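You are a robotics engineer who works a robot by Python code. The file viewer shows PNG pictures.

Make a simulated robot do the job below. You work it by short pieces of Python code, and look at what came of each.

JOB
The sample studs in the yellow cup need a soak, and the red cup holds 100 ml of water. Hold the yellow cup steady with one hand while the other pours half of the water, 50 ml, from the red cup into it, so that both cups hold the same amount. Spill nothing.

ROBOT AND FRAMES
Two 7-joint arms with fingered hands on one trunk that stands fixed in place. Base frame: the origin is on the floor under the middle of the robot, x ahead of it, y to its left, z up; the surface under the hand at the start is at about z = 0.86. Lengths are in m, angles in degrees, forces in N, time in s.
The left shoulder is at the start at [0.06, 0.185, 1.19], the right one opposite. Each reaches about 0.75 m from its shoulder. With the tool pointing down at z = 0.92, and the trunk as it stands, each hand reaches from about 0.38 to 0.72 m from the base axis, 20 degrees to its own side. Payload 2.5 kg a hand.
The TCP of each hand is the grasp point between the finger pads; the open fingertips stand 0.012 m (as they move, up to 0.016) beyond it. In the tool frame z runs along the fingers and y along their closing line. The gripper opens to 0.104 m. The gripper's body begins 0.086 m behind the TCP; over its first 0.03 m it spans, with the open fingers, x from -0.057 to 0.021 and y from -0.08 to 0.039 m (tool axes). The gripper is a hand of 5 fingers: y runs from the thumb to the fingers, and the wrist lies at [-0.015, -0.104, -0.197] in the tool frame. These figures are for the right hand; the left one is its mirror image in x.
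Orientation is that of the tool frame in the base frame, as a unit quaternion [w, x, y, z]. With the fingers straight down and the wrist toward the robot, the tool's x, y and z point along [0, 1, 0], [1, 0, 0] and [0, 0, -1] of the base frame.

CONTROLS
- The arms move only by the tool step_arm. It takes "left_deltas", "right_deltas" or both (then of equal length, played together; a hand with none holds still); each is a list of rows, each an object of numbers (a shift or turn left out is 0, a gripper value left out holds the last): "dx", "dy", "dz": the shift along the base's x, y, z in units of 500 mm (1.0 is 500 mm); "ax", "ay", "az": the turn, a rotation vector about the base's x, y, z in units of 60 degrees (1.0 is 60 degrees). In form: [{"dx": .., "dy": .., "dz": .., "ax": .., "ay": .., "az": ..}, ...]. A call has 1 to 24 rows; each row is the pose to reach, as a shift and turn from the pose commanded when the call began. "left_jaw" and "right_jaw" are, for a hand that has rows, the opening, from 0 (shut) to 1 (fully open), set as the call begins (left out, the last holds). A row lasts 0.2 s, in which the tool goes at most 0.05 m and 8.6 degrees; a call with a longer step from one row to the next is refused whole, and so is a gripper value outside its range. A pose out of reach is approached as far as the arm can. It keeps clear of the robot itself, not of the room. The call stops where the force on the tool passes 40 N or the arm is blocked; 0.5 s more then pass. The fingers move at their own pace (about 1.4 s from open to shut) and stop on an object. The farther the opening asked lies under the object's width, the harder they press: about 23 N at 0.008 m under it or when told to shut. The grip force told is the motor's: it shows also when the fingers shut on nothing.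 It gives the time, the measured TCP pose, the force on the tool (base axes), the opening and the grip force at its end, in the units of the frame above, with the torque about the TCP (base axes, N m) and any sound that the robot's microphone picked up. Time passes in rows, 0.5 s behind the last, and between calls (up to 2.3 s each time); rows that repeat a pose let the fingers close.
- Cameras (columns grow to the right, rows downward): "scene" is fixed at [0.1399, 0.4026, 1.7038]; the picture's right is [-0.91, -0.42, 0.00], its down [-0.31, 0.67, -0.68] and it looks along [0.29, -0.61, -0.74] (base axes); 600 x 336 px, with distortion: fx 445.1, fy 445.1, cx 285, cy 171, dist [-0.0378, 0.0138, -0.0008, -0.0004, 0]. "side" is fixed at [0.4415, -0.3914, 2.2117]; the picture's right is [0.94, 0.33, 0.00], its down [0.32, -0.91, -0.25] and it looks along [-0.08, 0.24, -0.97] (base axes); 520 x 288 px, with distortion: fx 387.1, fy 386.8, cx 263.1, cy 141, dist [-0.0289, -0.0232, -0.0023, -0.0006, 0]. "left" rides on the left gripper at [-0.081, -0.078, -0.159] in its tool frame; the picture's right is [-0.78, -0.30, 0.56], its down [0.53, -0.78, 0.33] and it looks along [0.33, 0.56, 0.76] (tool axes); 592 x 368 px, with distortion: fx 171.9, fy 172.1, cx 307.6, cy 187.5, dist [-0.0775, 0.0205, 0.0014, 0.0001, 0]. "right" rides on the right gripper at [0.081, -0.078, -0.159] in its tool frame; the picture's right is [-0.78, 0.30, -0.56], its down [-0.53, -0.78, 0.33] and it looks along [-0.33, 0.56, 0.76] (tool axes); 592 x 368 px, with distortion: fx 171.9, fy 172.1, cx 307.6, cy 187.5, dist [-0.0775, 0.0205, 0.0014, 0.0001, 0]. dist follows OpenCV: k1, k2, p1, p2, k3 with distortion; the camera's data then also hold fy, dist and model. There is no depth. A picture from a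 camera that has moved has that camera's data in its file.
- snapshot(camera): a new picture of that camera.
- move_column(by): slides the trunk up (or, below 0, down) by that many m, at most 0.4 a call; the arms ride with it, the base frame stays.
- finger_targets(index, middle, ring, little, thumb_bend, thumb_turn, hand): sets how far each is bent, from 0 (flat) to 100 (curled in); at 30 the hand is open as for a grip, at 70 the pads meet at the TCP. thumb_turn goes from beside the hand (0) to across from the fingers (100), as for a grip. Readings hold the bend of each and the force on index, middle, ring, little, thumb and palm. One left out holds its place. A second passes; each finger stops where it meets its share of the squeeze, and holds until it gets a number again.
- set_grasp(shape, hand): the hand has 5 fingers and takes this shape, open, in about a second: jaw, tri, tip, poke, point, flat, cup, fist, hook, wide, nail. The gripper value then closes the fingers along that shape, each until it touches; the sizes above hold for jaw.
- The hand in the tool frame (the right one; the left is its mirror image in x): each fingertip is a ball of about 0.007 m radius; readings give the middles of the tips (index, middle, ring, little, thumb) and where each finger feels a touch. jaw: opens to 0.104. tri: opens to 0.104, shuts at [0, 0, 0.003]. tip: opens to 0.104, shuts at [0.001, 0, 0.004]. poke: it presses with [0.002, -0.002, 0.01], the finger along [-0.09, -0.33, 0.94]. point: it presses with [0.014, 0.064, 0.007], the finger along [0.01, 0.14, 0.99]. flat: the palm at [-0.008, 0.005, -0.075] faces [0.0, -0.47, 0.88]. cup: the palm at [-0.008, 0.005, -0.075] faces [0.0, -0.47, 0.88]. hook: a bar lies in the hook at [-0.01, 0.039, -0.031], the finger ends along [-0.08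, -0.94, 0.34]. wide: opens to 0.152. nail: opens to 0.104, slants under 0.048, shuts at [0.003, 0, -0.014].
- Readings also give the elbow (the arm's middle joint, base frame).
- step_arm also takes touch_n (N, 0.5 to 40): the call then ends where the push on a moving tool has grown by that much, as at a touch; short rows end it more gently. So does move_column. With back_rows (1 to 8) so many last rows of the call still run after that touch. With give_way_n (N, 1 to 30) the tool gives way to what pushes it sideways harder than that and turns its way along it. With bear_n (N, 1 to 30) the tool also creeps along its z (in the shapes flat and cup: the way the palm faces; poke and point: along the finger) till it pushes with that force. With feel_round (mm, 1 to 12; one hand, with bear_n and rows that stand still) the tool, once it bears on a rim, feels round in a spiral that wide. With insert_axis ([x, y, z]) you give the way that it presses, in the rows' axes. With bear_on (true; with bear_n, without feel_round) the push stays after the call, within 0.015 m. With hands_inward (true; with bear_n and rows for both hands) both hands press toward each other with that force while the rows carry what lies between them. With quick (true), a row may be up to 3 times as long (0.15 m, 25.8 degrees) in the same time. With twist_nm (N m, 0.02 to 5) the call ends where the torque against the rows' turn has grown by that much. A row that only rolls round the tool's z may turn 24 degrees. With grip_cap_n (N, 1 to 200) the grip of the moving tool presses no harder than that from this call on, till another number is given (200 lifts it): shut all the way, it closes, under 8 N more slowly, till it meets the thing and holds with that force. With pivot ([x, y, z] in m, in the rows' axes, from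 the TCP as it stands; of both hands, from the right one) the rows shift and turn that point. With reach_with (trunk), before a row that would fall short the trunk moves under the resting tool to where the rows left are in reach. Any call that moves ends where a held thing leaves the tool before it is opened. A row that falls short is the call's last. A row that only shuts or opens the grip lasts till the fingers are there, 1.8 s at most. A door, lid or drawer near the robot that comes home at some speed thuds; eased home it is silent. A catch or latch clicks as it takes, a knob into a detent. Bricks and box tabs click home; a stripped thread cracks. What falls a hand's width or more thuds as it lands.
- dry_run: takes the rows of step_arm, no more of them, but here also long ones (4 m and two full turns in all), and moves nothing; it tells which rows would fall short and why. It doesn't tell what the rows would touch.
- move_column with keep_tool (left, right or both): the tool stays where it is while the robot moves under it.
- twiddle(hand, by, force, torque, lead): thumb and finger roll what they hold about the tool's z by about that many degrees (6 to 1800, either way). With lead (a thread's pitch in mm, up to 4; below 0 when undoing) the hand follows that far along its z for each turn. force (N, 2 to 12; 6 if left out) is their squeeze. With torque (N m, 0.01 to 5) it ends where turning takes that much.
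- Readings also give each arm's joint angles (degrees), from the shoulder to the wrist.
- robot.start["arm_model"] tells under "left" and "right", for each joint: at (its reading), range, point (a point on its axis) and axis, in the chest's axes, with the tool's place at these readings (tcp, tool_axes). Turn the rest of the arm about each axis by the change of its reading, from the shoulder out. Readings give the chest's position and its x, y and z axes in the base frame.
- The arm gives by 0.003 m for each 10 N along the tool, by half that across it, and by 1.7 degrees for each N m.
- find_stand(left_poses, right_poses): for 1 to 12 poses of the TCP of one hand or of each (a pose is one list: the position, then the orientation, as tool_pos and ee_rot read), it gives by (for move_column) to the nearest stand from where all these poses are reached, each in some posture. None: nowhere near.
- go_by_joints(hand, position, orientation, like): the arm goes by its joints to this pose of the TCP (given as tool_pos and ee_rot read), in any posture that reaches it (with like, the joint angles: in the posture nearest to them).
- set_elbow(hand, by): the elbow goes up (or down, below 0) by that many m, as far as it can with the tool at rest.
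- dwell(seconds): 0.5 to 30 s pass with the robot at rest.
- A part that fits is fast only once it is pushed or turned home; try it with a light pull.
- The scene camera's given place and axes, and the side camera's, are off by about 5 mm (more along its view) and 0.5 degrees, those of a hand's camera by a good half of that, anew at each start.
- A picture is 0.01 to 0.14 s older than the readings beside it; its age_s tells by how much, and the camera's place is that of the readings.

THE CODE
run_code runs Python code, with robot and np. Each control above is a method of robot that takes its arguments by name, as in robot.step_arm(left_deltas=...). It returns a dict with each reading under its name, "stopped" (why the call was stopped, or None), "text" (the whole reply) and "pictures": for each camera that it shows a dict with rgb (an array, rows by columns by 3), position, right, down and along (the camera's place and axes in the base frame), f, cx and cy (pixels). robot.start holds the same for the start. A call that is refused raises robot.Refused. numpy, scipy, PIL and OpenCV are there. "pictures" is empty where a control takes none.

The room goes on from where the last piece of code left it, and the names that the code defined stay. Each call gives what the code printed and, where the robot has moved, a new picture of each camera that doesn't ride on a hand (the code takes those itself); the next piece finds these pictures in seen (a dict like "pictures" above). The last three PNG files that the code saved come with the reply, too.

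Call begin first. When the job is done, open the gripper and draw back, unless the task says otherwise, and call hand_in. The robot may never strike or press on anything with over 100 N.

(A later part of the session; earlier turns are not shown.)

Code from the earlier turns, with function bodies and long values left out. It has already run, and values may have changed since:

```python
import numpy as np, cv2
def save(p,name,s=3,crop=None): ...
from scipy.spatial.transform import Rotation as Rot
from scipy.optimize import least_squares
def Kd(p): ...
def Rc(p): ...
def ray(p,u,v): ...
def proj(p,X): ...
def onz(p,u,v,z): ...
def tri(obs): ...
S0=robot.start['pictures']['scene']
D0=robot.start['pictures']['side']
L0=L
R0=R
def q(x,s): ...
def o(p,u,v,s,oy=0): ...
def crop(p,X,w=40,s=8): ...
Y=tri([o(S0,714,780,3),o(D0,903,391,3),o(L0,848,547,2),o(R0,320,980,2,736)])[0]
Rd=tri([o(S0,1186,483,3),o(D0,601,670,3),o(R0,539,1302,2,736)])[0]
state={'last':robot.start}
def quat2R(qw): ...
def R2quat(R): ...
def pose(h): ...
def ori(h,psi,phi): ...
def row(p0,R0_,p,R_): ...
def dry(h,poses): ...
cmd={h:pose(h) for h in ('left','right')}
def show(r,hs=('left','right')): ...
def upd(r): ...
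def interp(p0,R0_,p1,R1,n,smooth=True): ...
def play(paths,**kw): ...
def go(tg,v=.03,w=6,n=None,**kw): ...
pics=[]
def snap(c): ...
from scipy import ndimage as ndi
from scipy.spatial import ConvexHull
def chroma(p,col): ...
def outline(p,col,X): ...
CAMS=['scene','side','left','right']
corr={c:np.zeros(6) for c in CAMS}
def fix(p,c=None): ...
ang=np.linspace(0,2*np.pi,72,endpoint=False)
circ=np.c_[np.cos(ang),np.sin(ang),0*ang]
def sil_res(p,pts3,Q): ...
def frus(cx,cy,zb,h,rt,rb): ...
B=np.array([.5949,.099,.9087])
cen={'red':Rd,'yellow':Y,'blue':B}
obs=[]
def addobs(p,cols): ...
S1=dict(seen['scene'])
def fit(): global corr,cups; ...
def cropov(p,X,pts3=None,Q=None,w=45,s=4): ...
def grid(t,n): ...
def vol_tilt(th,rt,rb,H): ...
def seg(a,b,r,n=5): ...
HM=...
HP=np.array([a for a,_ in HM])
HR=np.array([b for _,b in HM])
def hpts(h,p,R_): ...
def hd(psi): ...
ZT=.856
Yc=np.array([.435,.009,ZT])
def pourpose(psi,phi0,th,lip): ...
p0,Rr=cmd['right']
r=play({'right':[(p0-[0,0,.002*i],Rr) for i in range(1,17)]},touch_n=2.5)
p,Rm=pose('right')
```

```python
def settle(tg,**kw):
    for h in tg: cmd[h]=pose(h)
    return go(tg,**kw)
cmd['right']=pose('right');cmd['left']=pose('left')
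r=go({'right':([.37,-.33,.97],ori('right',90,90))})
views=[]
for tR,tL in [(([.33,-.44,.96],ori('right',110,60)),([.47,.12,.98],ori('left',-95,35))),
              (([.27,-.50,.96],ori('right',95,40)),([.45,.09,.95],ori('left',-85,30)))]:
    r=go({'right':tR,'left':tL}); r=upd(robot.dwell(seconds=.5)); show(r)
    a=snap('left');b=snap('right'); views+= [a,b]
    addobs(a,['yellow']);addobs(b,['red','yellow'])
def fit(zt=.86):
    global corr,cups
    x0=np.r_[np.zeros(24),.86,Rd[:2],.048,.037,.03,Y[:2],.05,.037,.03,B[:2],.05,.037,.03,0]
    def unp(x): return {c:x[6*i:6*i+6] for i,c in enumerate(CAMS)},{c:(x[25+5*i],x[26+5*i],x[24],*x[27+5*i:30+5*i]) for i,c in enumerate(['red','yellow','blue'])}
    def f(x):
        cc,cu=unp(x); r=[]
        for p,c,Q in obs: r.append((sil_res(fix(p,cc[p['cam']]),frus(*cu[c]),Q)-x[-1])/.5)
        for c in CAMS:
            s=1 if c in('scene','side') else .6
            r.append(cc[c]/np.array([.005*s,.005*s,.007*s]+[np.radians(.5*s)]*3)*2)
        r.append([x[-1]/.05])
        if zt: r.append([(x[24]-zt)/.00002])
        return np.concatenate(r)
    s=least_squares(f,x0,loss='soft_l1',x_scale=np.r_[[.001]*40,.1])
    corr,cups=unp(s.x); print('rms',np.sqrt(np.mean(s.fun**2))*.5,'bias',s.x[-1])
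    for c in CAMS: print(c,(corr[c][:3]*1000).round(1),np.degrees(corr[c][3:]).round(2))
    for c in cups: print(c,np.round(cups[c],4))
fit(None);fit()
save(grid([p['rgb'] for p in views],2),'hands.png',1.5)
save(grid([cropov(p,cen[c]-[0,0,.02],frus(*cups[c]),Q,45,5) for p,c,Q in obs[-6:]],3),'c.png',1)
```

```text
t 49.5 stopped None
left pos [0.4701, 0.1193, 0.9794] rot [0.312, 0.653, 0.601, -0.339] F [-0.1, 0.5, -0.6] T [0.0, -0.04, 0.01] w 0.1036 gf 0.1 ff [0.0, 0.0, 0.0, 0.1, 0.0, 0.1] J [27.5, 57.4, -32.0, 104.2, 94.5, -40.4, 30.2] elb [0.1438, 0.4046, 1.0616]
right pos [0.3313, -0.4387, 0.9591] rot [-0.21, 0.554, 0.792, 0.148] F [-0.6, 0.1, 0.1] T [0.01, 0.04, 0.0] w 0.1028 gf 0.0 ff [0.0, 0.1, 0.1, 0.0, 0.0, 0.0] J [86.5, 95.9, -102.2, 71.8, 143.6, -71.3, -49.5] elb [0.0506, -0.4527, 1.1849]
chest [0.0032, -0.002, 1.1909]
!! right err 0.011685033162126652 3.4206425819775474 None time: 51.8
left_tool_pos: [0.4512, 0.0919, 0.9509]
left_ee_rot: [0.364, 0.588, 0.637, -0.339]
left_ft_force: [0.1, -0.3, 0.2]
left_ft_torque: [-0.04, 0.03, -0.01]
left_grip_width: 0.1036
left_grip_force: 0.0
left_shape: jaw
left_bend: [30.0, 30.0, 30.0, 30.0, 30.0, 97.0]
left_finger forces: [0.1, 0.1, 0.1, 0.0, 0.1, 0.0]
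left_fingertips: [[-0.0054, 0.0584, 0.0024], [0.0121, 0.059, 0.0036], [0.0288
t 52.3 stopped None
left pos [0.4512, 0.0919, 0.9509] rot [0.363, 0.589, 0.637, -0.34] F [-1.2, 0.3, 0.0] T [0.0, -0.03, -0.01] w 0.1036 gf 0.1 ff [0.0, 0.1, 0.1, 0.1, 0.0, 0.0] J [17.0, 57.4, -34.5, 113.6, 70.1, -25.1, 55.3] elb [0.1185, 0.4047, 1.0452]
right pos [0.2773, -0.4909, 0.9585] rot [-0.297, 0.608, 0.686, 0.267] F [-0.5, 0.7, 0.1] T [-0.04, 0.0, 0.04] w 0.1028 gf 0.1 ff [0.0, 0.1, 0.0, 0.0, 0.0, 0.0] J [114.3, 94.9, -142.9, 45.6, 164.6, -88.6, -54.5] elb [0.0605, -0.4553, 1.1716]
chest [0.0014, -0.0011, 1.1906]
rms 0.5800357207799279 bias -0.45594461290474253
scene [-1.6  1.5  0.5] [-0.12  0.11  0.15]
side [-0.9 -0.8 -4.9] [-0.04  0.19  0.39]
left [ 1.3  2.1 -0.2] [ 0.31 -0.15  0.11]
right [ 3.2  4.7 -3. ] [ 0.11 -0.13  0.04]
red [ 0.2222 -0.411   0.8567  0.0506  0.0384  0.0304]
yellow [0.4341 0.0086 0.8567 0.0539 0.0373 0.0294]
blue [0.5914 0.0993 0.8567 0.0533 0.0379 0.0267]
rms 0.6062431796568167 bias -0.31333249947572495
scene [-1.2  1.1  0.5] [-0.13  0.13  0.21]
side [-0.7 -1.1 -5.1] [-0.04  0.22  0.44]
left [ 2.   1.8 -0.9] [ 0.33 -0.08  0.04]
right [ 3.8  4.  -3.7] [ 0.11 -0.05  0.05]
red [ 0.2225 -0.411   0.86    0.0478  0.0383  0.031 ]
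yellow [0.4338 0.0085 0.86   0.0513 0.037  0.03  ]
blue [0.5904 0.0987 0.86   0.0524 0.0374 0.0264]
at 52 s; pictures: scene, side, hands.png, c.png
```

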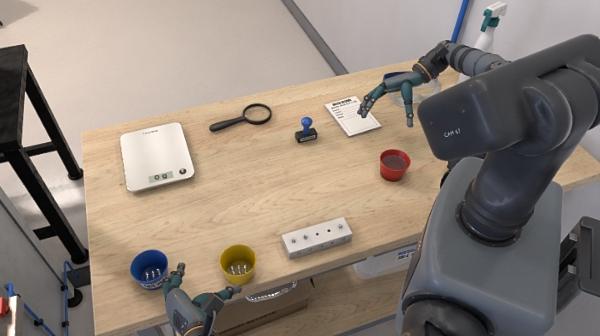

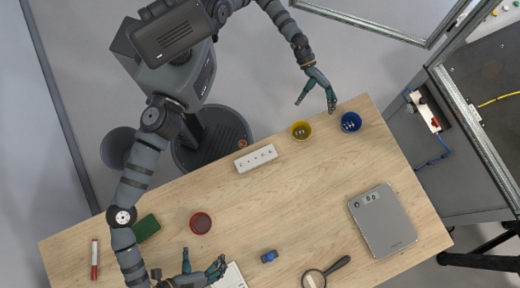

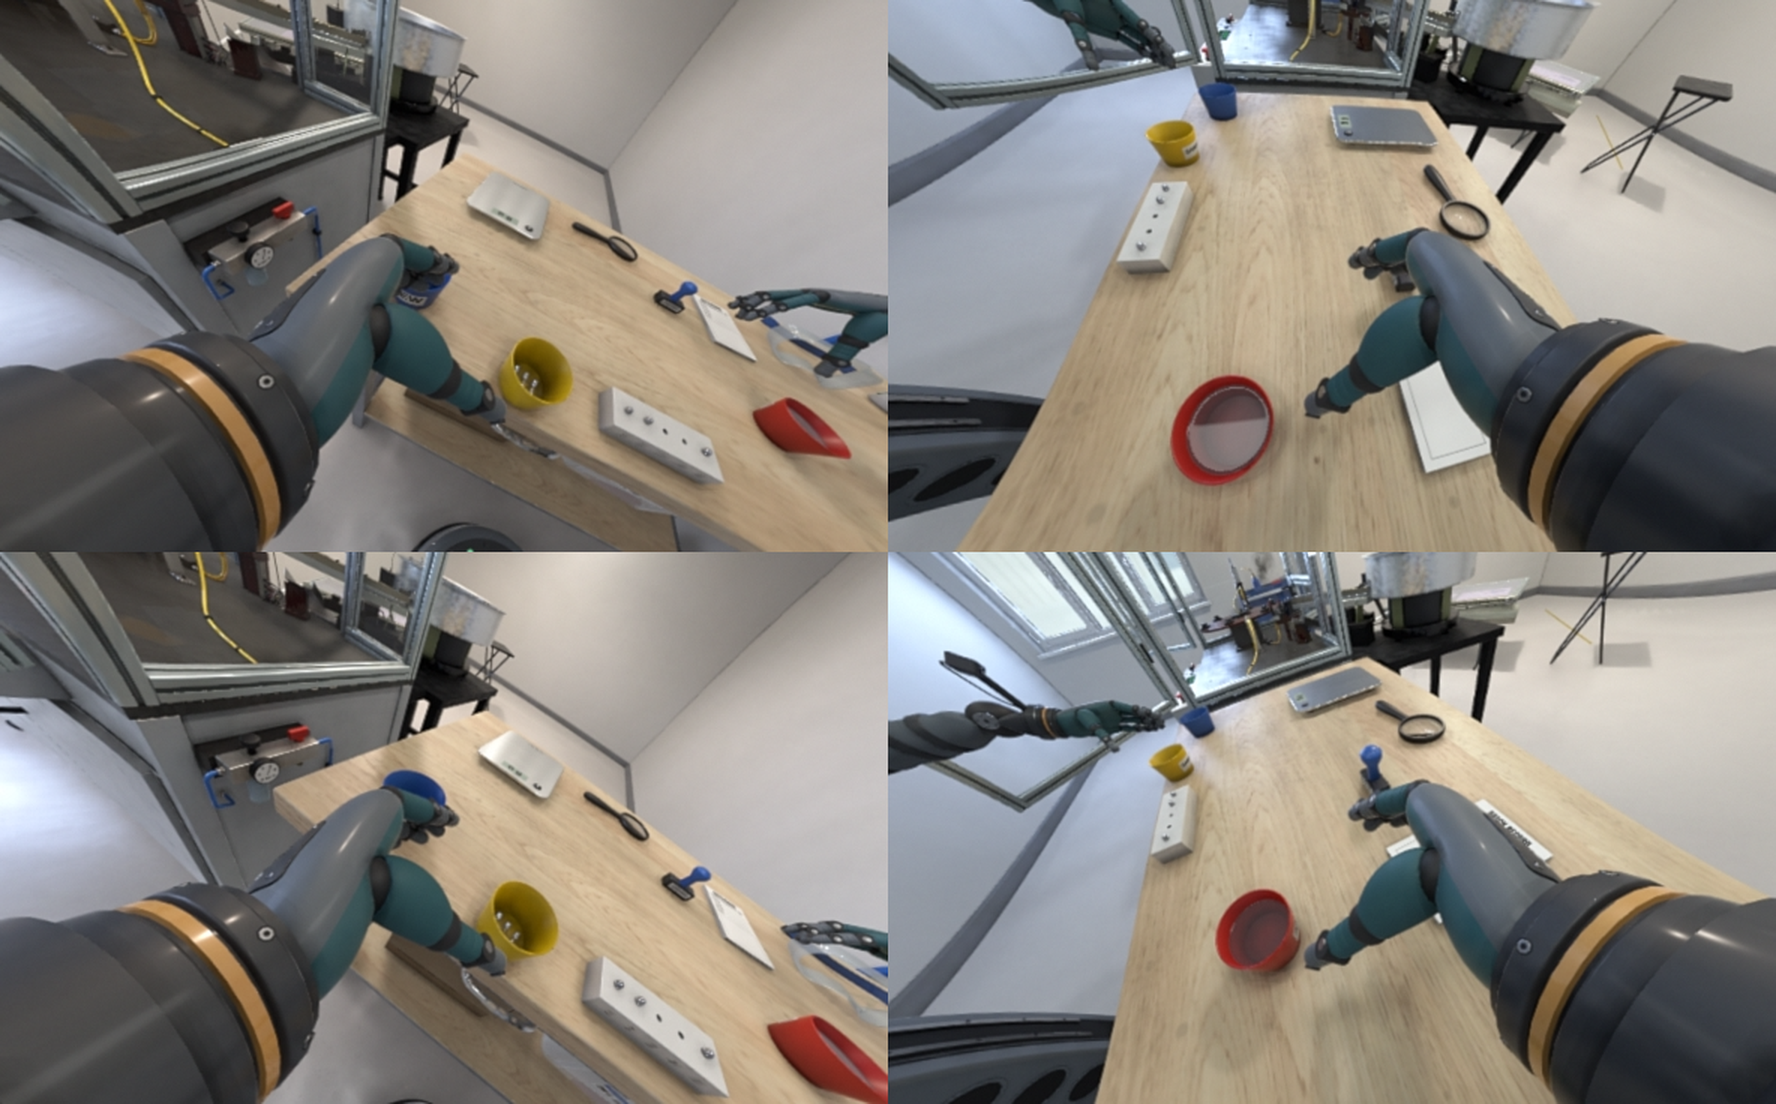

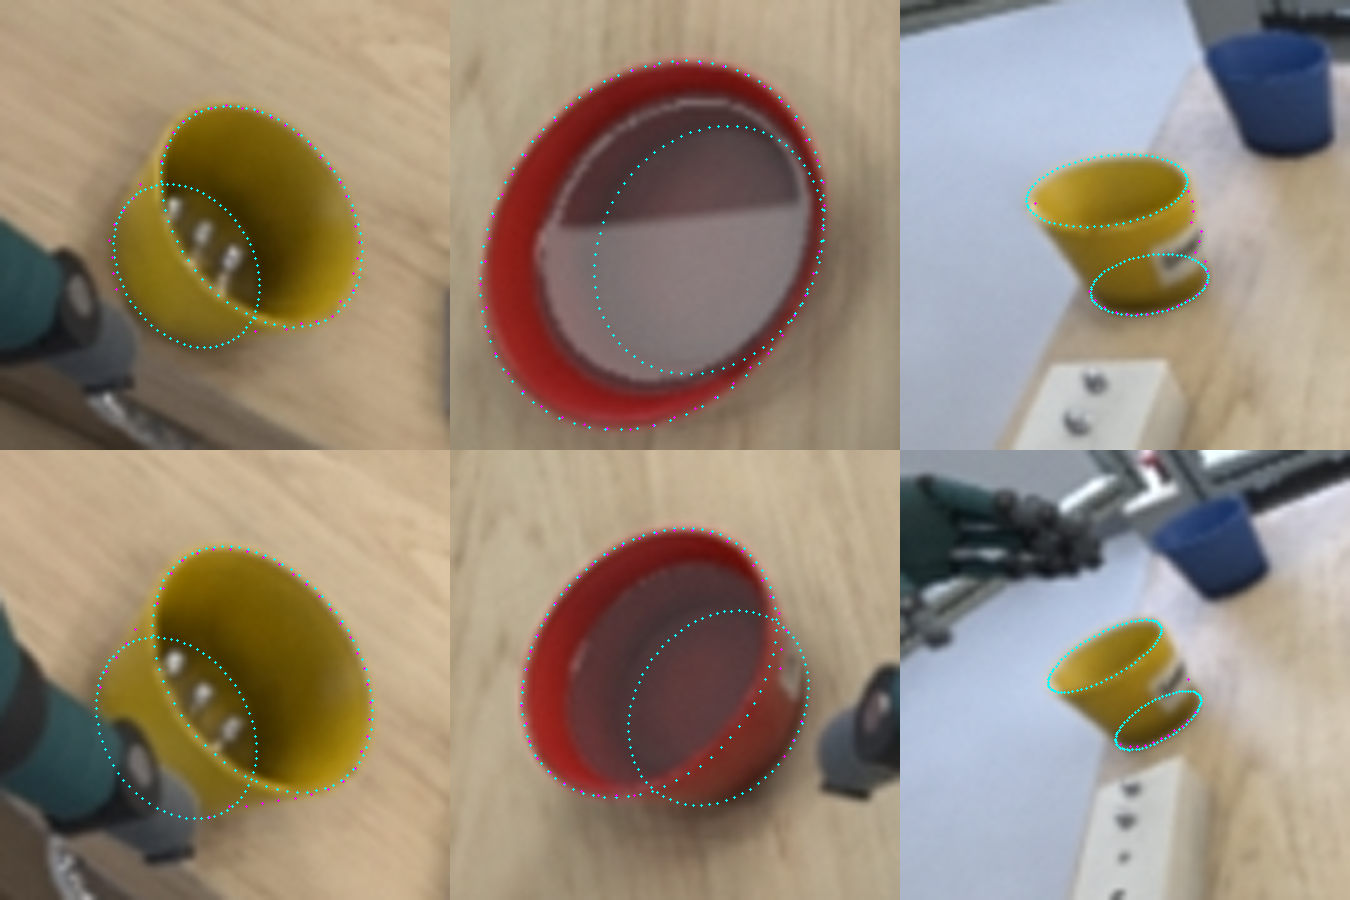

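```python
def of(p,u,v,s,ox=0,oy=0): return (fix(p),q(u-ox,s),q(v-oy,s))
print('door end',tri([of(views[1],945,108,1.5,888),of(views[3],1022,808,1.5,888,552)]))
S1=dict(seen['scene']);S1['cam']='scene';D1=dict(seen['side']);D1['cam']='side'
AM=robot.start['arm_model']
def fk(h,J,chest=np.array([.003,-.0015,1.1905])):
    m=AM[h]; Rm=np.eye(3); t=np.zeros(3); pts=[]
    for i in range(7):
        pt=Rm@np.array(m['point'][i])+t; ax=Rm@np.array(m['axis'][i]); pts.append(pt)
        Ri=Rot.from_rotvec(ax/np.linalg.norm(ax)*np.radians(J[i]-m['at'][i])).as_matrix()
        Rm=Ri@Rm; t=Ri@(t-pt)+pt
    return Rm@np.array(m['tcp'])+t+chest,Rot.from_matrix(Rm@np.array(m['tool_axes']).T),np.array(pts)+chest
pp,RR,pts=fk('right',state['last']['right_joint angles']); print(pp,R2quat(RR),pts[3],pose('right')[0])
def ik(h,p,R_,J0,elbz=None,chest=np.array([.003,-.0015,1.1905])):
    rg=np.array(AM[h]['range'])
    def f(J):
        a,b,pts=fk(h,J,chest)
        mid=(J-rg.mean(1))/(rg[:,1]-rg[:,0])*2
        return np.r_[(a-p)*1000,(b*R_.inv()).as_rotvec()*300,mid**4*.3,0 if elbz is None else (pts[3][2]-elbz)*50]
    s=least_squares(f,np.clip(J0,rg[:,0]+1,rg[:,1]-1),bounds=(rg[:,0],rg[:,1]))
    return s.x.round(0),np.linalg.norm(s.fun[:6]).round(1),fk(h,s.x,chest)[2][3].round(2)
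Rc0=np.array([.2225,-.411,.893])
for psi in (45,60,75):
    for ez in (None,1.18,1.12,1.06):
        print('grasp',psi,ez,ik('right',Rc0,ori('right',psi,42),[90,125,-100,110,110,-60,0],ez))
for psi in (-15,0,15,30):
    print('scale',psi,ik('right',[.78,-.19,.915],ori('right',psi,42),[60,30,-60,40,50,-30,30]))
ZT=.86;Yc=np.array([.434,.0085,ZT])
for psi in (45,60,75,90):
    for th in (0,25,45): print('pour',psi,th,ik('right',*pourpose(psi,42,th,Yc+[0,0,.09]),[60,40,-60,110,50,-60,50]))
save(S1,'scene.png',4,(100,100,300,220))
```

```text
door end (array([0.229 , 0.4618, 0.8496]), [array([-2.1, -0.9]), array([1. , 0.1])])
[ 0.27525801 -0.49006909  0.96256333] [-0.294764949201588, 0.6077752027979281, 0.687184274612257, 0.267396148647936] [ 0.055945   -0.45497072  1.17215084] [ 0.2773 -0.4909  0.9585]
grasp 45 None (array([  98.,  147., -132.,  115.,  143.,  -20.,  -28.]), np.float64(0.0), array([-0.15, -0.35,  1.15]))
grasp 45 1.18 (array([  92.,  143., -133.,  115.,  164.,  -17.,  -46.]), np.float64(0.0), array([-0.15, -0.36,  1.17]))
grasp 45 1.12 (array([  98.,  147., -132.,  115.,  142.,  -20.,  -27.]), np.float64(0.1), array([-0.15, -0.34,  1.15]))
grasp 45 1.06 (array([  98.,  147., -132.,  114.,  142.,  -20.,  -26.]), np.float64(0.3), array([-0.15, -0.34,  1.15]))
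grasp 60 None (array([ 103.,  141., -129.,  104.,  142.,  -39.,  -31.]), np.float64(0.0), array([-0.13, -0.37,  1.13]))
grasp 60 1.18 (array([  92.,  134., -131.,  104.,  164.,  -33.,  -49.]), np.float64(0.0), array([-0.12, -0.39,  1.17]))
grasp 60 1.12 (array([ 106.,  143., -128.,  104.,  136.,  -41.,  -27.]), np.float64(0.0), array([-0.14, -0.36,  1.12]))
grasp 60 1.06 (array([ 112.,  147., -126.,  103.,  126.,  -46.,  -21.]), np.float64(0.2), array([-0.14, -0.35,  1.1 ]))
grasp 75 None (array([ 113.,  136., -128.,   92.,  135.,  -58.,  -33.]), np.float64(0.0), array([-0.1 , -0.38,  1.11]))
grasp 75 1.18 (array([  92.,  125., -130.,   92.,  164.,  -49.,  -53.]), np.float64(0.0), array([-0.08, -0.42,  1.17]))
grasp 75 1.12 (array([ 110.,  134., -129.,   92.,  140.,  -56.,  -36.]), np.float64(0.0), array([-0.1 , -0.39,  1.12]))
grasp 75 1.06 (array([ 126.,  143., -124.,   92.,  120.,  -68.,  -25.]), np.float64(0.0), array([-0.1 , -0.36,  1.06]))
scale -15 (array([ 73.,  -7., -64.,   9.,   0., -63., 155.]), np.float64(89.8), array([ 0.32, -0.13,  1.12]))
scale 0 (array([ 72.,  -5., -69.,   9.,   4., -51., 147.]), np.float64(60.2), array([ 0.32, -0.15,  1.12]))
scale 15 (array([ 71.,  -2., -52.,   9.,  -7., -38., 133.]), np.float64(38.2), array([ 0.32, -0.16,  1.11]))
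scale 30 (array([ 70.,   2., -45.,   9.,   3., -25., 110.]), np.float64(27.8), array([ 0.32, -0.18,  1.11]))
pour 45 0 (array([ -3.,   7., -40., 133., -32., -80.,  96.]), np.float64(0.0), array([ 0.06, -0.2 ,  0.92]))
pour 45 25 (array([  89.,   19., -104.,  126.,   46., -104.,  159.]), np.float64(0.0), array([ 0.32, -0.26,  1.18]))
pour 45 45 (array([ 110.,    6., -115.,  109.,   79.,  -91.,  147.]), np.float64(0.0), array([ 0.32, -0.19,  1.28]))
pour 60 0 (array([  1.,  19., -33., 134.,  -7., -71.,  88.]), np.float64(0.0), array([ 0.08, -0.26,  0.93]))
pour 60 25 (array([ 80.,  32., -96., 129.,  34., -95., 136.]), np.float64(0.0), array([ 0.3 , -0.31,  1.15]))
pour 60 45 (array([ 106.,   14., -112.,  115.,   67.,  -90.,  134.]), np.float64(0.0), array([ 0.32, -0.23,  1.26]))
pour 75 0 (array([  9.,  33., -31., 129.,  19., -59.,  82.]), np.float64(0.0), array([ 0.11, -0.33,  0.97]))
pour 75 25 (array([ 70.,  41., -85., 129.,  32., -82., 111.]), np.float64(0.0), array([ 0.26, -0.35,  1.12]))
pour 75 45 (array([ 100.,   23., -107.,  119.,   57.,  -86.,  116.]), np.float64(0.0), array([ 0.31, -0.27,  1.23]))
pour 90 0 (array([ 23.,  45., -39., 119.,  45., -45.,  67.]), np.float64(0.0), array([ 0.15, -0.37,  1.01]))
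pour 90 25 (array([ 64.,  46., -75., 124.,  40., -68.,  87.]), np.float64(0.0), array([ 0.24, -0.37,  1.11]))
pour 90 45 (array([ 92.,  31., -98., 119.,  50., -80.,  95.]), np.float64(0.0), array([ 0.3 , -0.31,  1.2 ]))
at 52 s; pictures: scene.png
```

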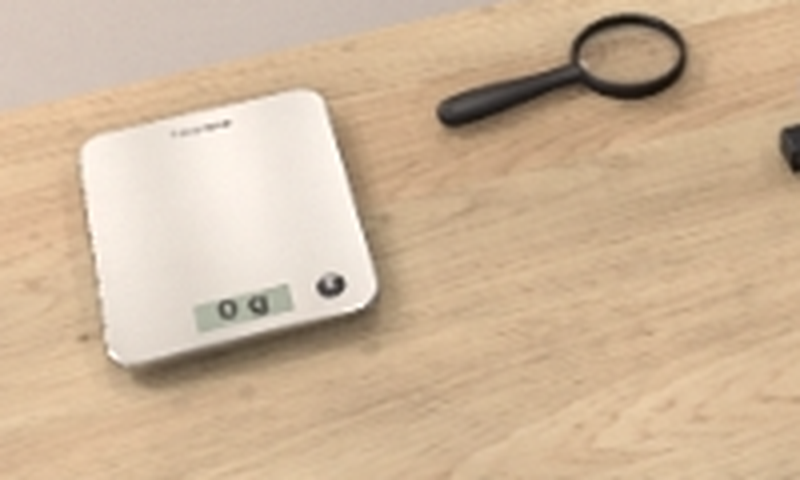

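```python
for phiL in (33,38):
  for psiL in (-100,-90,-80,-70):
    A=hpts('left',Yc+[0,0,.036],ori('left',psiL,phiL)); s=''
    for psiR in (60,70,80,90,100):
        m=1
        for th in (25,35,47):
            Bp=hpts('right',*pourpose(psiR,42,th,Yc+[0,0,.052+.03]-hd(psiR)*.005))
            m=min(m,(np.linalg.norm(A[:,None]-Bp[None],axis=2)-HR[:,None]-HR[None]).min())
        s+=' %d:%3.0f'%(psiR,m*1000)
    print(phiL,psiL,s,ik('left',Yc+[0,0,.036],ori('left',psiL,phiL),state['last']['left_joint angles']))
cmd['right']=pose('right')
r=go({'right':([.235,-.44,.99],ori('right',68,42))}); show(r,['right'])
r=upd(robot.set_grasp(shape='tri',hand='left'))
r=upd(robot.finger_targets(hand='left',ring=20,little=15)); r=upd(robot.dwell(seconds=2))
for h in ('left','right'): print(r[h+'_fingertips'],r[h+'_bend'])
show(r)
print(onz(D0,q(70,3),0,0),onz(D0,q(280,3),q(640,3),0))
```

```text
33 -100  60: 23 70: 27 80: 35 90: 32 100: 27 (array([ 17.,  35., -33., 102.,  73., -40.,  29.]), np.float64(0.0), array([0.14, 0.33, 0.98]))
33 -90  60: 22 70: 23 80: 27 90: 35 100: 32 (array([ 15.,  39., -39., 109.,  50., -31.,  58.]), np.float64(0.0), array([0.13, 0.34, 0.98]))
33 -80  60: 25 70: 22 80: 23 90: 27 100: 35 (array([  5.,  31., -31., 115.,  28., -38.,  71.]), np.float64(0.0), array([0.1 , 0.31, 0.96]))
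33 -70  60: 16 70: 25 80: 22 90: 23 100: 27 (array([ -1.,  24., -30., 120.,   8., -43.,  83.]), np.float64(0.0), array([0.08, 0.28, 0.94]))
38 -100  60: 11 70: 14 80: 20 90: 29 100: 26 (array([ 24.,  40., -43., 105.,  66., -37.,  40.]), np.float64(0.0), array([0.16, 0.35, 1.  ]))
38 -90  60: 12 70: 11 80: 14 90: 20 100: 29 (array([ 16.,  38., -39., 112.,  43., -38.,  61.]), np.float64(0.0), array([0.14, 0.34, 0.98]))
38 -80  60: 17 70: 12 80: 11 90: 14 100: 20 (array([  8.,  31., -33., 117.,  24., -45.,  73.]), np.float64(0.0), array([0.11, 0.31, 0.96]))
38 -70  60: 13 70: 17 80: 12 90: 11 100: 14 (array([  3.,  24., -32., 121.,   6., -50.,  83.]), np.float64(0.0), array([0.09, 0.28, 0.94]))
t 54.3 stopped None
right pos [0.2358, -0.44, 0.9918] rot [-0.226, 0.758, 0.512, 0.335] F [-0.2, -0.2, 0.8] T [0.01, -0.02, 0.0] w 0.1029 gf 0.1 ff [0.0, 0.0, 0.0, 0.1, 0.0, 0.1] J [102.7, 136.5, -107.2, 99.7, 135.4, -59.1, -15.9] elb [-0.1171, -0.3837, 1.1486]
chest [0.0009, -0.0018, 1.1934]
[[-0.0091, 0.0578, 0.0036], [0.0092, 0.0589, 0.0035], [0.0276, 0.0481, -0.0045], [0.0414, 0.0369, -0.0219], [0.0002, -0.0593, 0.0021]] [31.0, 30.0, 40.0, 51.0, 33.0, 97.0]
[[0.0089, 0.0578, 0.003], [-0.0088, 0.0586, 0.0043], [-0.0286, 0.0735, -0.0045], [-0.0487, 0.0679, -0.027], [-0.0006, -0.0587, 0.0022]] [31.0, 30.0, 21.0, 15.0, 34.0, 97.0]
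t 58.5 stopped None
left pos [0.4511, 0.0921, 0.9509] rot [0.365, 0.589, 0.637, -0.339] F [0.7, -1.1, 0.1] T [-0.01, 0.0, 0.01] w 0.1031 gf 0.0 ff [0.0, 0.0, 0.0, 0.1, 0.0, 0.0] J [17.1, 57.0, -34.9, 113.0, 70.3, -24.8, 54.7] elb [0.1213, 0.4019, 1.0478]
right pos [0.2358, -0.44, 0.9917] rot [-0.227, 0.757, 0.513, 0.335] F [-0.2, -0.4, -0.9] T [-0.01, 0.0, -0.02] w 0.1028 gf 0.0 ff [0.1, 0.0, 0.0, 0.1, 0.0, 0.0] J [102.7, 136.4, -107.2, 99.6, 135.5, -59.2, -16.0] elb [-0.1171, -0.3837, 1.1486]
chest [0.001, -0.0019, 1.1934]
[-1.5770123  0.5233571  0.       ] [-0.51700812 -0.57559493  0.        ]
at 58 s; pictures: scene, side
```

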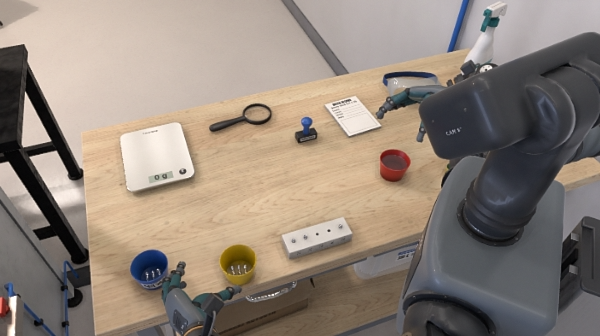

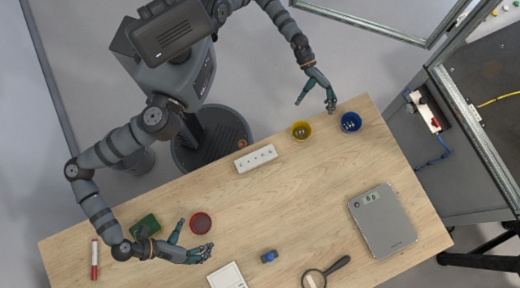

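```python
r=upd(robot.set_elbow(hand='left',by=-.04)); show(r,['left']); print(r['left_bend'])
cmd['left']=pose('left')
RL=ori('left',-90,35); GL=Yc+[0,0,.038]-hd(-90)*.003
r=go({'left':(GL+[0,.05,.035],RL)},grip_cap_n=8); show(r,['left'])
cmd['left']=pose('left')
r=go({'left':(GL+[0,.012,.008],RL)},v=.012,touch_n=4); show(r,['left'])
a=snap('left')
p,Rm=pose('left'); print((Rm.apply(r['left_fingertips'])+p).round(4))
save(cropov(a,Yc+[0,0,.03],frus(*cups['yellow']),None,80,6),'c.png',1)
```

```text
t 59.6 stopped None
left pos [0.4511, 0.0922, 0.9507] rot [0.365, 0.589, 0.637, -0.339] F [-0.5, 0.0, 0.7] T [0.0, -0.01, 0.02] w 0.1031 gf 0.1 ff [0.1, 0.0, 0.0, 0.0, 0.0, 0.0] J [8.7, 47.2, -20.0, 113.2, 69.9, -36.1, 47.1] elb [0.1069, 0.3796, 1.0097]
chest [0.0002, -0.0014, 1.1908]
[31.0, 30.0, 28.0, 42.0, 33.0, 97.0]
t 60.7 stopped None
left pos [0.4348, 0.0603, 0.9353] rot [0.328, 0.626, 0.628, -0.325] F [-0.7, -0.3, -0.4] T [0.03, -0.01, -0.02] w 0.1032 gf 0.1 ff [0.1, 0.1, 0.0, 0.0, 0.0, 0.0] J [10.4, 44.0, -24.7, 115.7, 61.0, -40.0, 49.5] elb [0.1144, 0.3683, 0.9979]
chest [0.0002, -0.0016, 1.1908]
t 63.3 stopped None
left pos [0.4333, 0.024, 0.9037] rot [0.327, 0.629, 0.626, -0.326] F [0.4, 0.0, -0.2] T [0.02, 0.04, 0.04] w 0.1033 gf 0.1 ff [0.1, 0.0, 0.0, 0.0, 0.0, 0.0] J [10.3, 36.5, -29.3, 112.0, 53.1, -38.7, 49.6] elb [0.1168, 0.3365, 0.9726]
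chest [0.0002, -0.0018, 1.1908]
[[0.4911 0.0156 0.9093]
 [0.4922 0.0262 0.8943]
 [0.5014 0.0428 0.8829]
 [0.5008 0.074  0.8801]
 [0.3732 0.0229 0.902 ]]
at 63 s; pictures: scene, side, c.png
```

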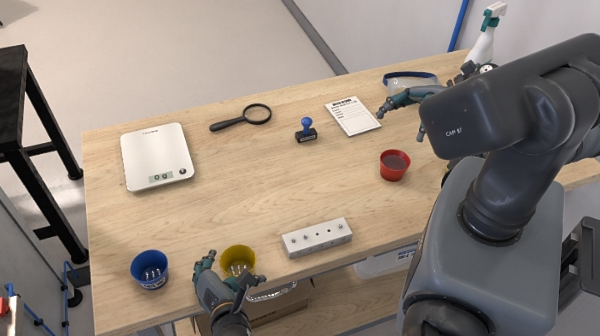

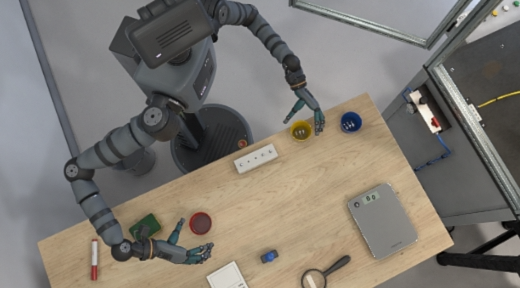

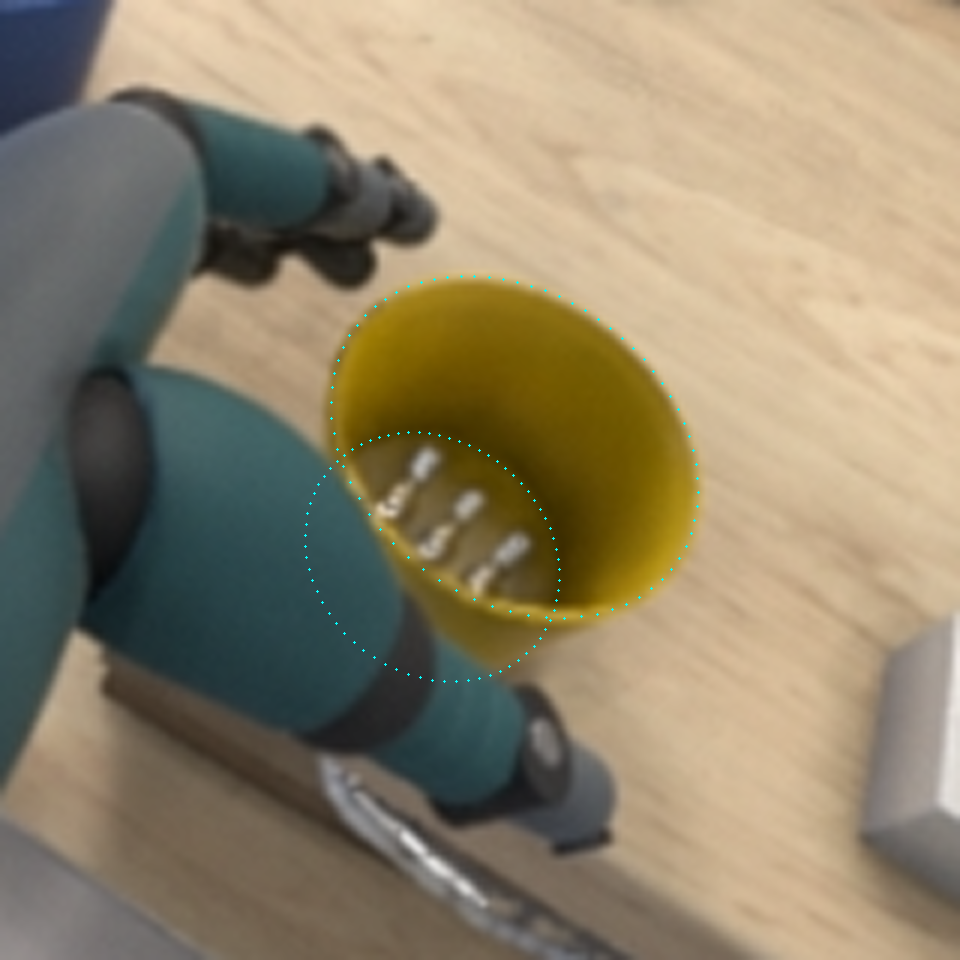

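```python
cmd['left']=pose('left')
r=go({'left':([.4345,.011,.8975],RL)},v=.008,touch_n=4); show(r,['left'])
def fshow(h):
    r=state['last']; p,Rm=pose(h); print(h,'bend',r[h+'_bend'],'ff',r[h+'_finger forces'],'w',r[h+'_grip_width'],'gf',r[h+'_grip_force'],'tips',r[h+'_fingertips'],{k:v for k,v in r.items() if k.startswith(h) and 'touch' in k}); print((Rm.apply(r[h+'_fingertips'])+p).round(4).tolist())
r=upd(robot.finger_targets(hand='left',index=39,middle=38,thumb_bend=40)); fshow('left')
r=upd(robot.dwell(seconds=1)); fshow('left')
```

```text
t 64.4 stopped None
left pos [0.4347, 0.01, 0.8975] rot [0.326, 0.624, 0.629, -0.329] F [-0.1, 0.4, -0.4] T [0.01, -0.02, 0.0] w 0.1032 gf 0.0 ff [0.1, 0.1, 0.0, 0.1, 0.0, 0.1] J [10.6, 33.2, -30.3, 110.8, 49.4, -39.4, 51.1] elb [0.1203, 0.3239, 0.9661]
chest [0.0012, -0.0014, 1.1907]
left bend [30.0, 38.0, 24.0, 15.0, 38.0, 97.0] ff [0.0, 0.0, 0.0, 0.0, 0.1, 0.1] w 0.0999 gf 0.0 tips [[-0.0059, 0.0578, 0.0031], [0.0121, 0.0492, 0.0042], [0.0281, 0.068, -0.0035], [0.0476, 0.0673, -0.0257], [-0.0012, -0.0561, 0.0014]] {}
[[0.4926, 0.0044, 0.9005], [0.4839, 0.0138, 0.8851], [0.5026, 0.0293, 0.8762], [0.5017, 0.0587, 0.8729], [0.3787, 0.008, 0.8984]]
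left bend [32.0, 38.0, 24.0, 15.0, 43.0, 97.0] ff [0.0, 0.1, 0.0, 0.0, 0.0, 0.0] w 0.0876 gf 0.0 tips [[-0.0064, 0.0549, 0.0041], [0.0121, 0.0492, 0.0042], [0.0281, 0.068, -0.0035], [0.0476, 0.0673, -0.0257], [-0.0021, -0.0489, 0.0025]] {}
[[0.4897, 0.0033, 0.9003], [0.4839, 0.0138, 0.8851], [0.5026, 0.0293, 0.8762], [0.5017, 0.0587, 0.8729], [0.3859, 0.0066, 0.8984]]
at 67 s; pictures: scene, side
```

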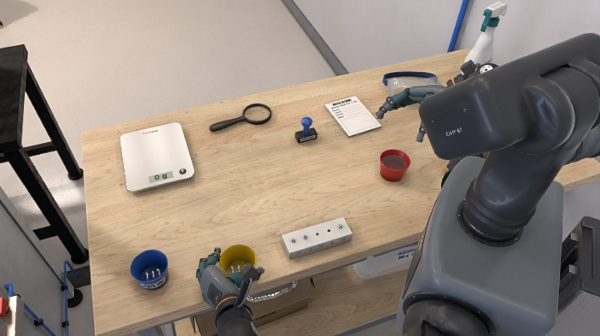

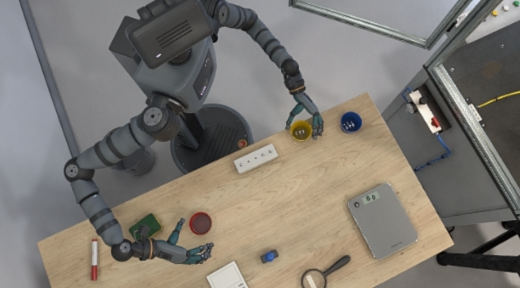

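```python
r=upd(robot.dwell(seconds=1.5)); fshow('left')
r=upd(robot.finger_targets(hand='left',index=60,middle=60,thumb_bend=60)); fshow('left')
for k in range(2):
    r=upd(robot.dwell(seconds=1.5)); fshow('left')
print(r['text'])
a=snap('left')
save(cropov(a,Yc+[0,0,.03],frus(*cups['yellow']),None,80,6),'c.png',1)
```

```text
left bend [32.0, 38.0, 24.0, 15.0, 45.0, 97.0] ff [0.0, 0.1, 0.1, 0.0, 0.0, 0.0] w 0.0879 gf 0.1 tips [[-0.0064, 0.0549, 0.0041], [0.0121, 0.0492, 0.0042], [0.0281, 0.068, -0.0035], [0.0476, 0.0673, -0.0257], [-0.0021, -0.0489, 0.0025]] {}
[[0.4897, 0.0033, 0.9003], [0.4839, 0.0138, 0.8851], [0.5026, 0.0293, 0.8762], [0.5017, 0.0587, 0.8729], [0.3859, 0.0066, 0.8984]]
left bend [36.0, 41.0, 24.0, 15.0, 55.0, 97.0] ff [3.5, 2.3, 0.0, 0.0, 6.2, 0.0] w 0.0716 gf 6.3 tips [[-0.0084, 0.0512, 0.0054], [0.0116, 0.0454, 0.0049], [0.0281, 0.068, -0.0035], [0.0476, 0.0673, -0.0257], [-0.0043, -0.0344, 0.0039]] {'left_touch': [[-0.0076, 0.0437, -0.0111], [0.012, 0.0404, 0.0031], None, None, [-0.0051, -0.0295, 0.0011]]}
[[0.4861, 0.0009, 0.9012], [0.4801, 0.0128, 0.8851], [0.5026, 0.0292, 0.8763], [0.5018, 0.0586, 0.873], [0.4004, 0.0042, 0.8992]]
left bend [35.0, 41.0, 24.0, 15.0, 55.0, 97.0] ff [3.7, 2.8, 0.0, 0.0, 6.5, 0.0] w 0.0715 gf 6.5 tips [[-0.0084, 0.0512, 0.0054], [0.0116, 0.0454, 0.0049], [0.0281, 0.068, -0.0035], [0.0476, 0.0673, -0.0257], [-0.0043, -0.0344, 0.0039]] {'left_touch': [[-0.0076, 0.0442, -0.0104], [0.0126, 0.0404, 0.0043], None, None, [-0.0053, -0.0299, 0.0007]]}
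[[0.4861, 0.0009, 0.9012], [0.4801, 0.0127, 0.8851], [0.5026, 0.0291, 0.8762], [0.5018, 0.0585, 0.8729], [0.4004, 0.0042, 0.8992]]
left bend [35.0, 41.0, 24.0, 15.0, 55.0, 97.0] ff [3.7, 2.8, 0.1, 0.1, 6.6, 0.1] w 0.0715 gf 6.3 tips [[-0.0084, 0.0512, 0.0054], [0.0116, 0.0454, 0.0049], [0.0281, 0.068, -0.0035], [0.0476, 0.0673, -0.0257], [-0.0043, -0.0344, 0.0039]] {'left_touch': [[-0.0081, 0.0434, -0.0111], [0.0118, 0.04, 0.0036], None, None, [-0.0056, -0.0301, 0.0003]]}
[[0.4861, 0.0009, 0.9012], [0.4801, 0.0127, 0.8851], [0.5026, 0.0291, 0.8762], [0.5018, 0.0585, 0.8729], [0.4004, 0.0042, 0.8992]]
time: 72.2
left_tool_pos: [0.4348, 0.01, 0.8977]
left_ee_rot: [0.326, 0.625, 0.629, -0.329]
left_ft_force: [1.0, 0.1, -0.1]
left_mean force: [-0.14, 0.01, 0.24]
left_ft_torque: [0.0, 0.0, 0.0]
left_grip_width: 0.0715
left_grip_force: 6.3
left_shape: fingers
left_bend: [35.0, 41.0, 24.0, 15.0, 55.0, 97.0]
left_finger forces: [3.7, 2.8, 0.1, 0.1, 6.6, 0.1]
left_fingertips: [[-0.0084, 0.0512, 0.0054], [0.0116, 0.0454, 0.0049], [0.0281, 0.068, -0.0035], [0.0476, 0.0673, -0.0257], [-0.0043, -0.0344, 0.0039]]
left_touch: [[-0.0081, 0.0434, -0.0111], [0.0118, 0.04, 0.0036], -, -, [-0.0056, -0.0301, 0.0003]]
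left_joint angles: [10.6, 33.2, -30.3, 110.8, 49.4, -39.4, 51.1]
left_elbow: [0.1203, 0.3239, 0.9661]
right_tool_pos: [0.2358, -0.4401, 0.9917]
right_ee_rot: [-0.227, 0.757, 0.513, 0.335]
right_ft_force: [0.3, 0.6, -0.8]
right_mean force: [-0.02, 0.08, 0.17]
right_ft_torque: [0.0, 0.0, 0.03]
right_grip_width: 0.1028
right_grip_force: 0.1
right_shape: fingers
right_bend: [31.0, 30.0, 21.0, 15.0, 24.0, 97.0]
right_finger forces: [0.0, 0.0, 0.1, 0.1, 0.0, 0.0]
right_fingertips: [[0.0089, 0.0578, 0.003], [-0.0088, 0.0586, 0.0043], [-0.0286, 0.0735, -0.0045], [-0.0487, 0.0679, -0.027], [-0.0006, -0.0587, 0.0022]]
right_joint angles: [102.5, 136.5, -106.9, 99.8, 135.5, -59.3, -15.8]
right_elbow: [-0.1187, -0.385, 1.1437]
trunk travel left (down, up): [-0.746, 0.104]
chest position: [0.0012, -0.0013, 1.1907]
chest axes: [[1.0, 0.0, -0.0013], [0.0, 1.0, 0.0014], [0.0013, -0.0014, 1.0]]
at 72 s; pictures: scene, side, c.png
```

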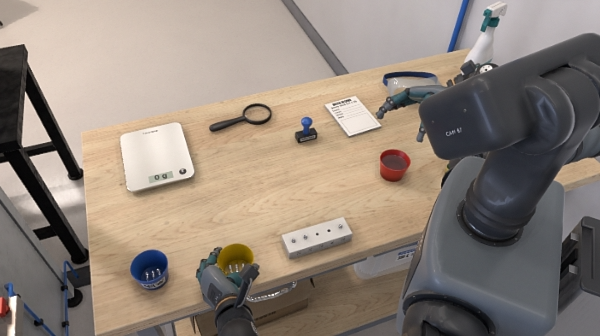

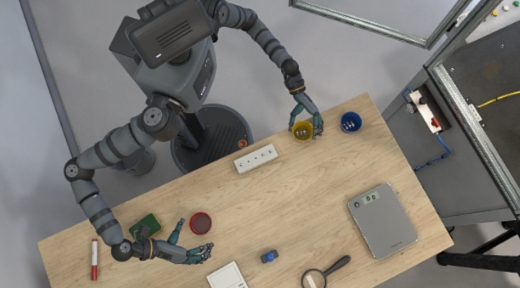

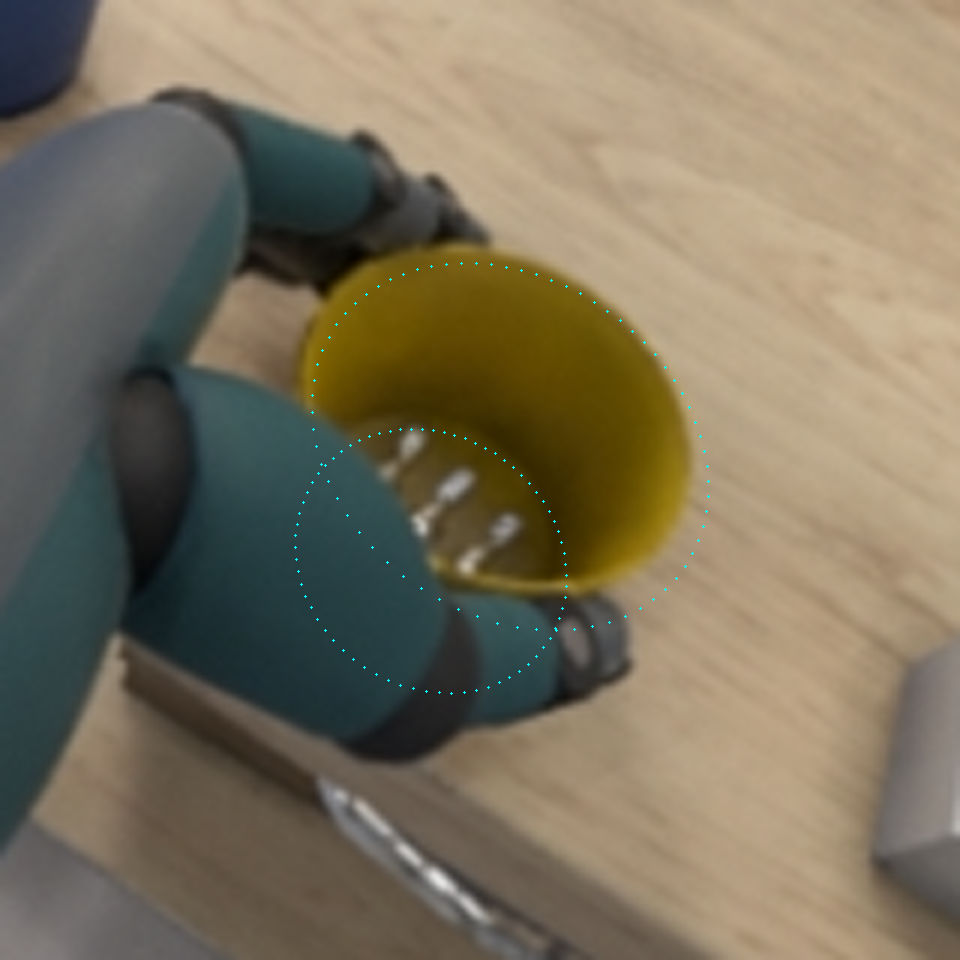

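```python
def cam(n):
    p=dict(seen[n]); p['cam']=n; return p
def cuppts(col,c,Rm=None):
    _,_,_,h,rt,rb=cups[col]; P=frus(0,0,-h,h,rt,rb)   # origin at rim centre
    return (P if Rm is None else Rm.apply(P))+c
def fitcup(col,ps,c0,R0c=None,free=(1,1,1,1,1),prior=None):
    R0c=Rot.identity() if R0c is None else R0c
    O=[(fix(p),outline(p,col,c0-R0c.apply([0,0,.015]))) for p in ps]; O=[(p,Q) for p,Q in O if Q is not None and len(Q)>4]
    fr=np.array(free)
    def un(x): x=x*fr; return c0+x[:3],R0c*Rot.from_rotvec([x[3],x[4],0])
    def f(x):
        P=cuppts(col,*un(x)); return np.concatenate([(sil_res(p,P,Q)+.31)/.5 for p,Q in O]+[x/np.array([.02,.02,.02,.2,.2])])
    s=least_squares(f,np.zeros(5),loss='cauchy',x_scale=[.001]*3+[.02]*2); c,Rm=un(s.x)
    ax=Rm.apply([0,0,1]); print(col,'rim centre',c.round(4),'axis',ax.round(3),'tilt',np.degrees(np.arccos(ax[2])).round(1),'n',[len(Q) for _,Q in O],'med',np.median(abs(s.fun)).round(2))
    return c,Rm,O
b=snap('right'); ps=[a,b,cam('scene'),cam('side')]
cy,Ry,O=fitcup('yellow',ps,np.array([.44,.009,.911]))
cy2,_,_=fitcup('yellow',ps,np.array([.44,.009,.9113]),free=(1,1,0,0,0))
save(grid([cropov(p,cy-[0,0,.02],cuppts('yellow',cy2),None,w,s) for p,w,s in zip(ps,(50,25,25,25),(5,10,10,10))],2),'c.png',1)
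def weigh(n=2,h='right'):
    F=[]
    for k in range(n):
        r=upd(robot.dwell(seconds=30)); F.append(r[h+'_mean force'])
    print('mean forces',F,'->',np.mean(F,0).round(3)); return np.mean(F,0)
F_empty=weigh(3)
```

```text
yellow rim centre [0.44   0.0078 0.9106] axis [ 0.01  -0.044  0.999] tilt 2.6 n [23, 16, 23, 18] med 0.79
yellow rim centre [0.4391 0.0096 0.9113] axis [0. 0. 1.] tilt 0.0 n [23, 16, 23, 18] med 1.12
mean forces [[0.02, 0.0, 0.01], [0.0, 0.03, 0.0], [-0.05, -0.04, -0.02]] -> [-0.01  -0.003 -0.003]
at 162 s; pictures: scene, side, c.png
```

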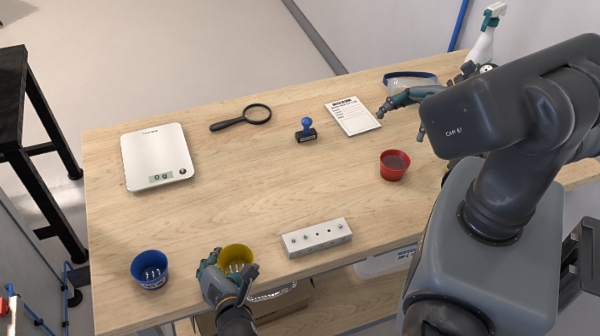

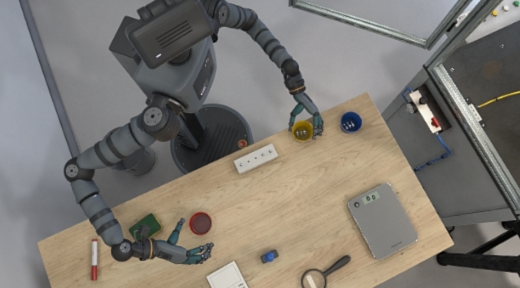

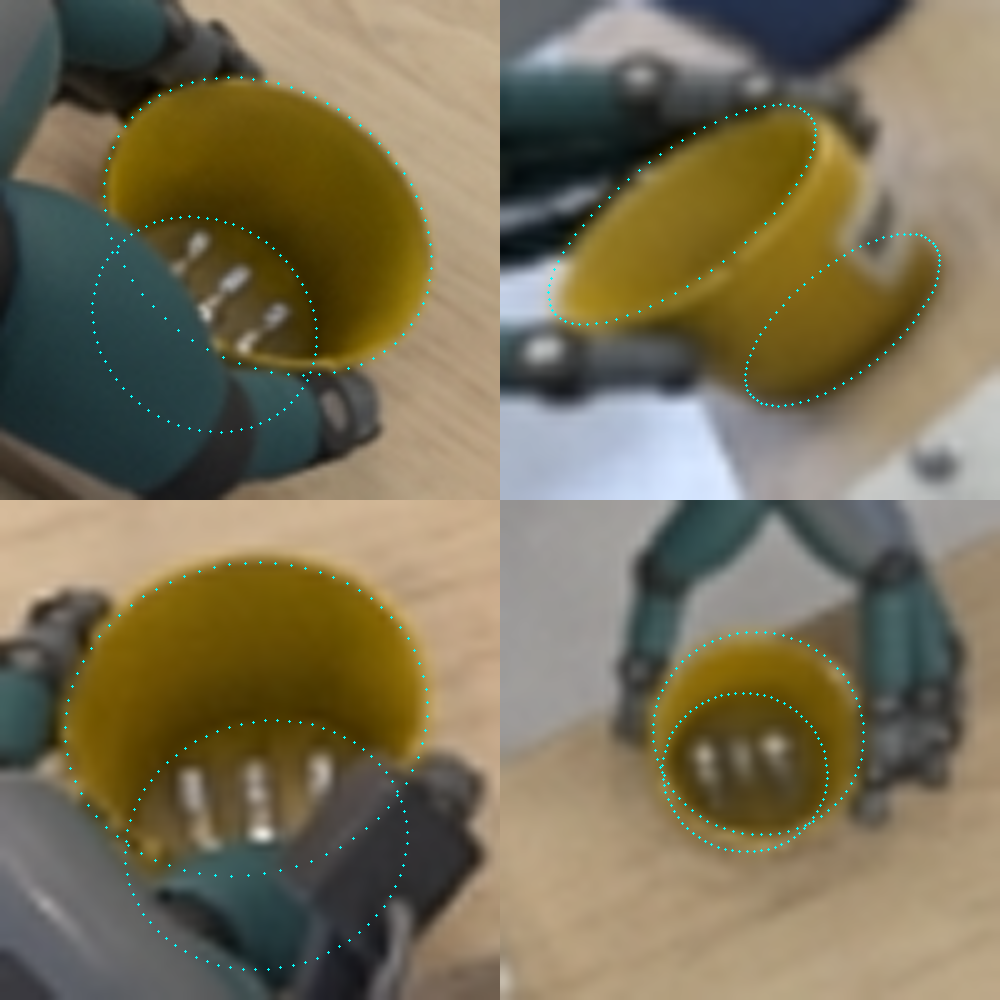

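```python
PSI,PHI=68,42
RG=ori('right',PSI,PHI); Rc0=np.array([.2225,-.411,.86]); GR=Rc0+[0,0,.032]-hd(PSI)*.004
print(dry('right',[(GR-hd(PSI)*.03+[0,0,.05],RG),(GR,RG)]))
cmd['right']=pose('right')
r=go({'right':(GR-hd(PSI)*.025+[0,0,.05],RG)},v=.02,grip_cap_n=14); show(r,['right'])
cmd['right']=pose('right')
r=go({'right':(GR-hd(PSI)*.006+[0,0,.008],RG)},v=.012,touch_n=4); show(r,['right']); fshow('right')
b=snap('right'); ps=[b,cam('scene'),cam('side')]
cr,_,_=fitcup('red',[b],np.array([.2225,-.411,.9078]),free=(1,1,0,0,0))
save(cropov(b,Rc0+[0,0,.03],frus(*cups['red']),None,80,6),'c.png',1)
```

```text
every row is in reach
right fingertips at the last pose, as now bent (base frame): [[0.277, -0.429, 0.897], [0.274, -0.439, 0.883], [0.279, -0.463, 0.874], [0.264, -0.488, 0.874], [0.166, -0.391, 0.891]]
t 163.5 stopped None
right pos [0.2091, -0.4371, 0.941] rot [-0.227, 0.757, 0.51, 0.34] F [0.8, -0.2, -0.3] T [0.0, 0.0, 0.01] w 0.1028 gf 0.0 ff [0.1, 0.1, 0.0, 0.0, 0.1, 0.0] J [107.3, 140.7, -115.9, 96.6, 134.8, -59.6, -24.6] elb [-0.1242, -0.3733, 1.1227]
chest [0.0011, -0.0013, 1.1907]
t 165.8 stopped None
right pos [0.22, -0.4208, 0.9026] rot [-0.228, 0.758, 0.509, 0.336] F [-0.1, 0.5, 0.2] T [0.01, 0.0, 0.03] w 0.1028 gf 0.0 ff [0.0, 0.1, 0.0, 0.1, 0.0, 0.0] J [111.7, 140.8, -124.7, 96.8, 132.1, -54.3, -27.2] elb [-0.1205, -0.3668, 1.1081]
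chest [0.0012, -0.0012, 1.1907]
right bend [31.0, 30.0, 21.0, 15.0, 24.0, 97.0] ff [0.0, 0.1, 0.0, 0.1, 0.0, 0.0] w 0.1028 gf 0.0 tips [[0.0089, 0.0578, 0.003], [-0.0088, 0.0586, 0.0043], [-0.0286, 0.0735, -0.0045], [-0.0487, 0.0679, -0.027], [-0.0006, -0.0587, 0.0022]] {'right_touch': [None, [-0.013, 0.0621, 0.0127], None, None, None]}
[[0.2766, -0.435, 0.907], [0.2732, -0.4454, 0.893], [0.2795, -0.4693, 0.8841], [0.263, -0.4952, 0.8843], [0.1661, -0.3975, 0.9009]]
red rim centre [ 0.2217 -0.4117  0.9078] axis [0. 0. 1.] tilt 0.0 n [35] med 0.21
at 166 s; pictures: scene, side, c.png
```

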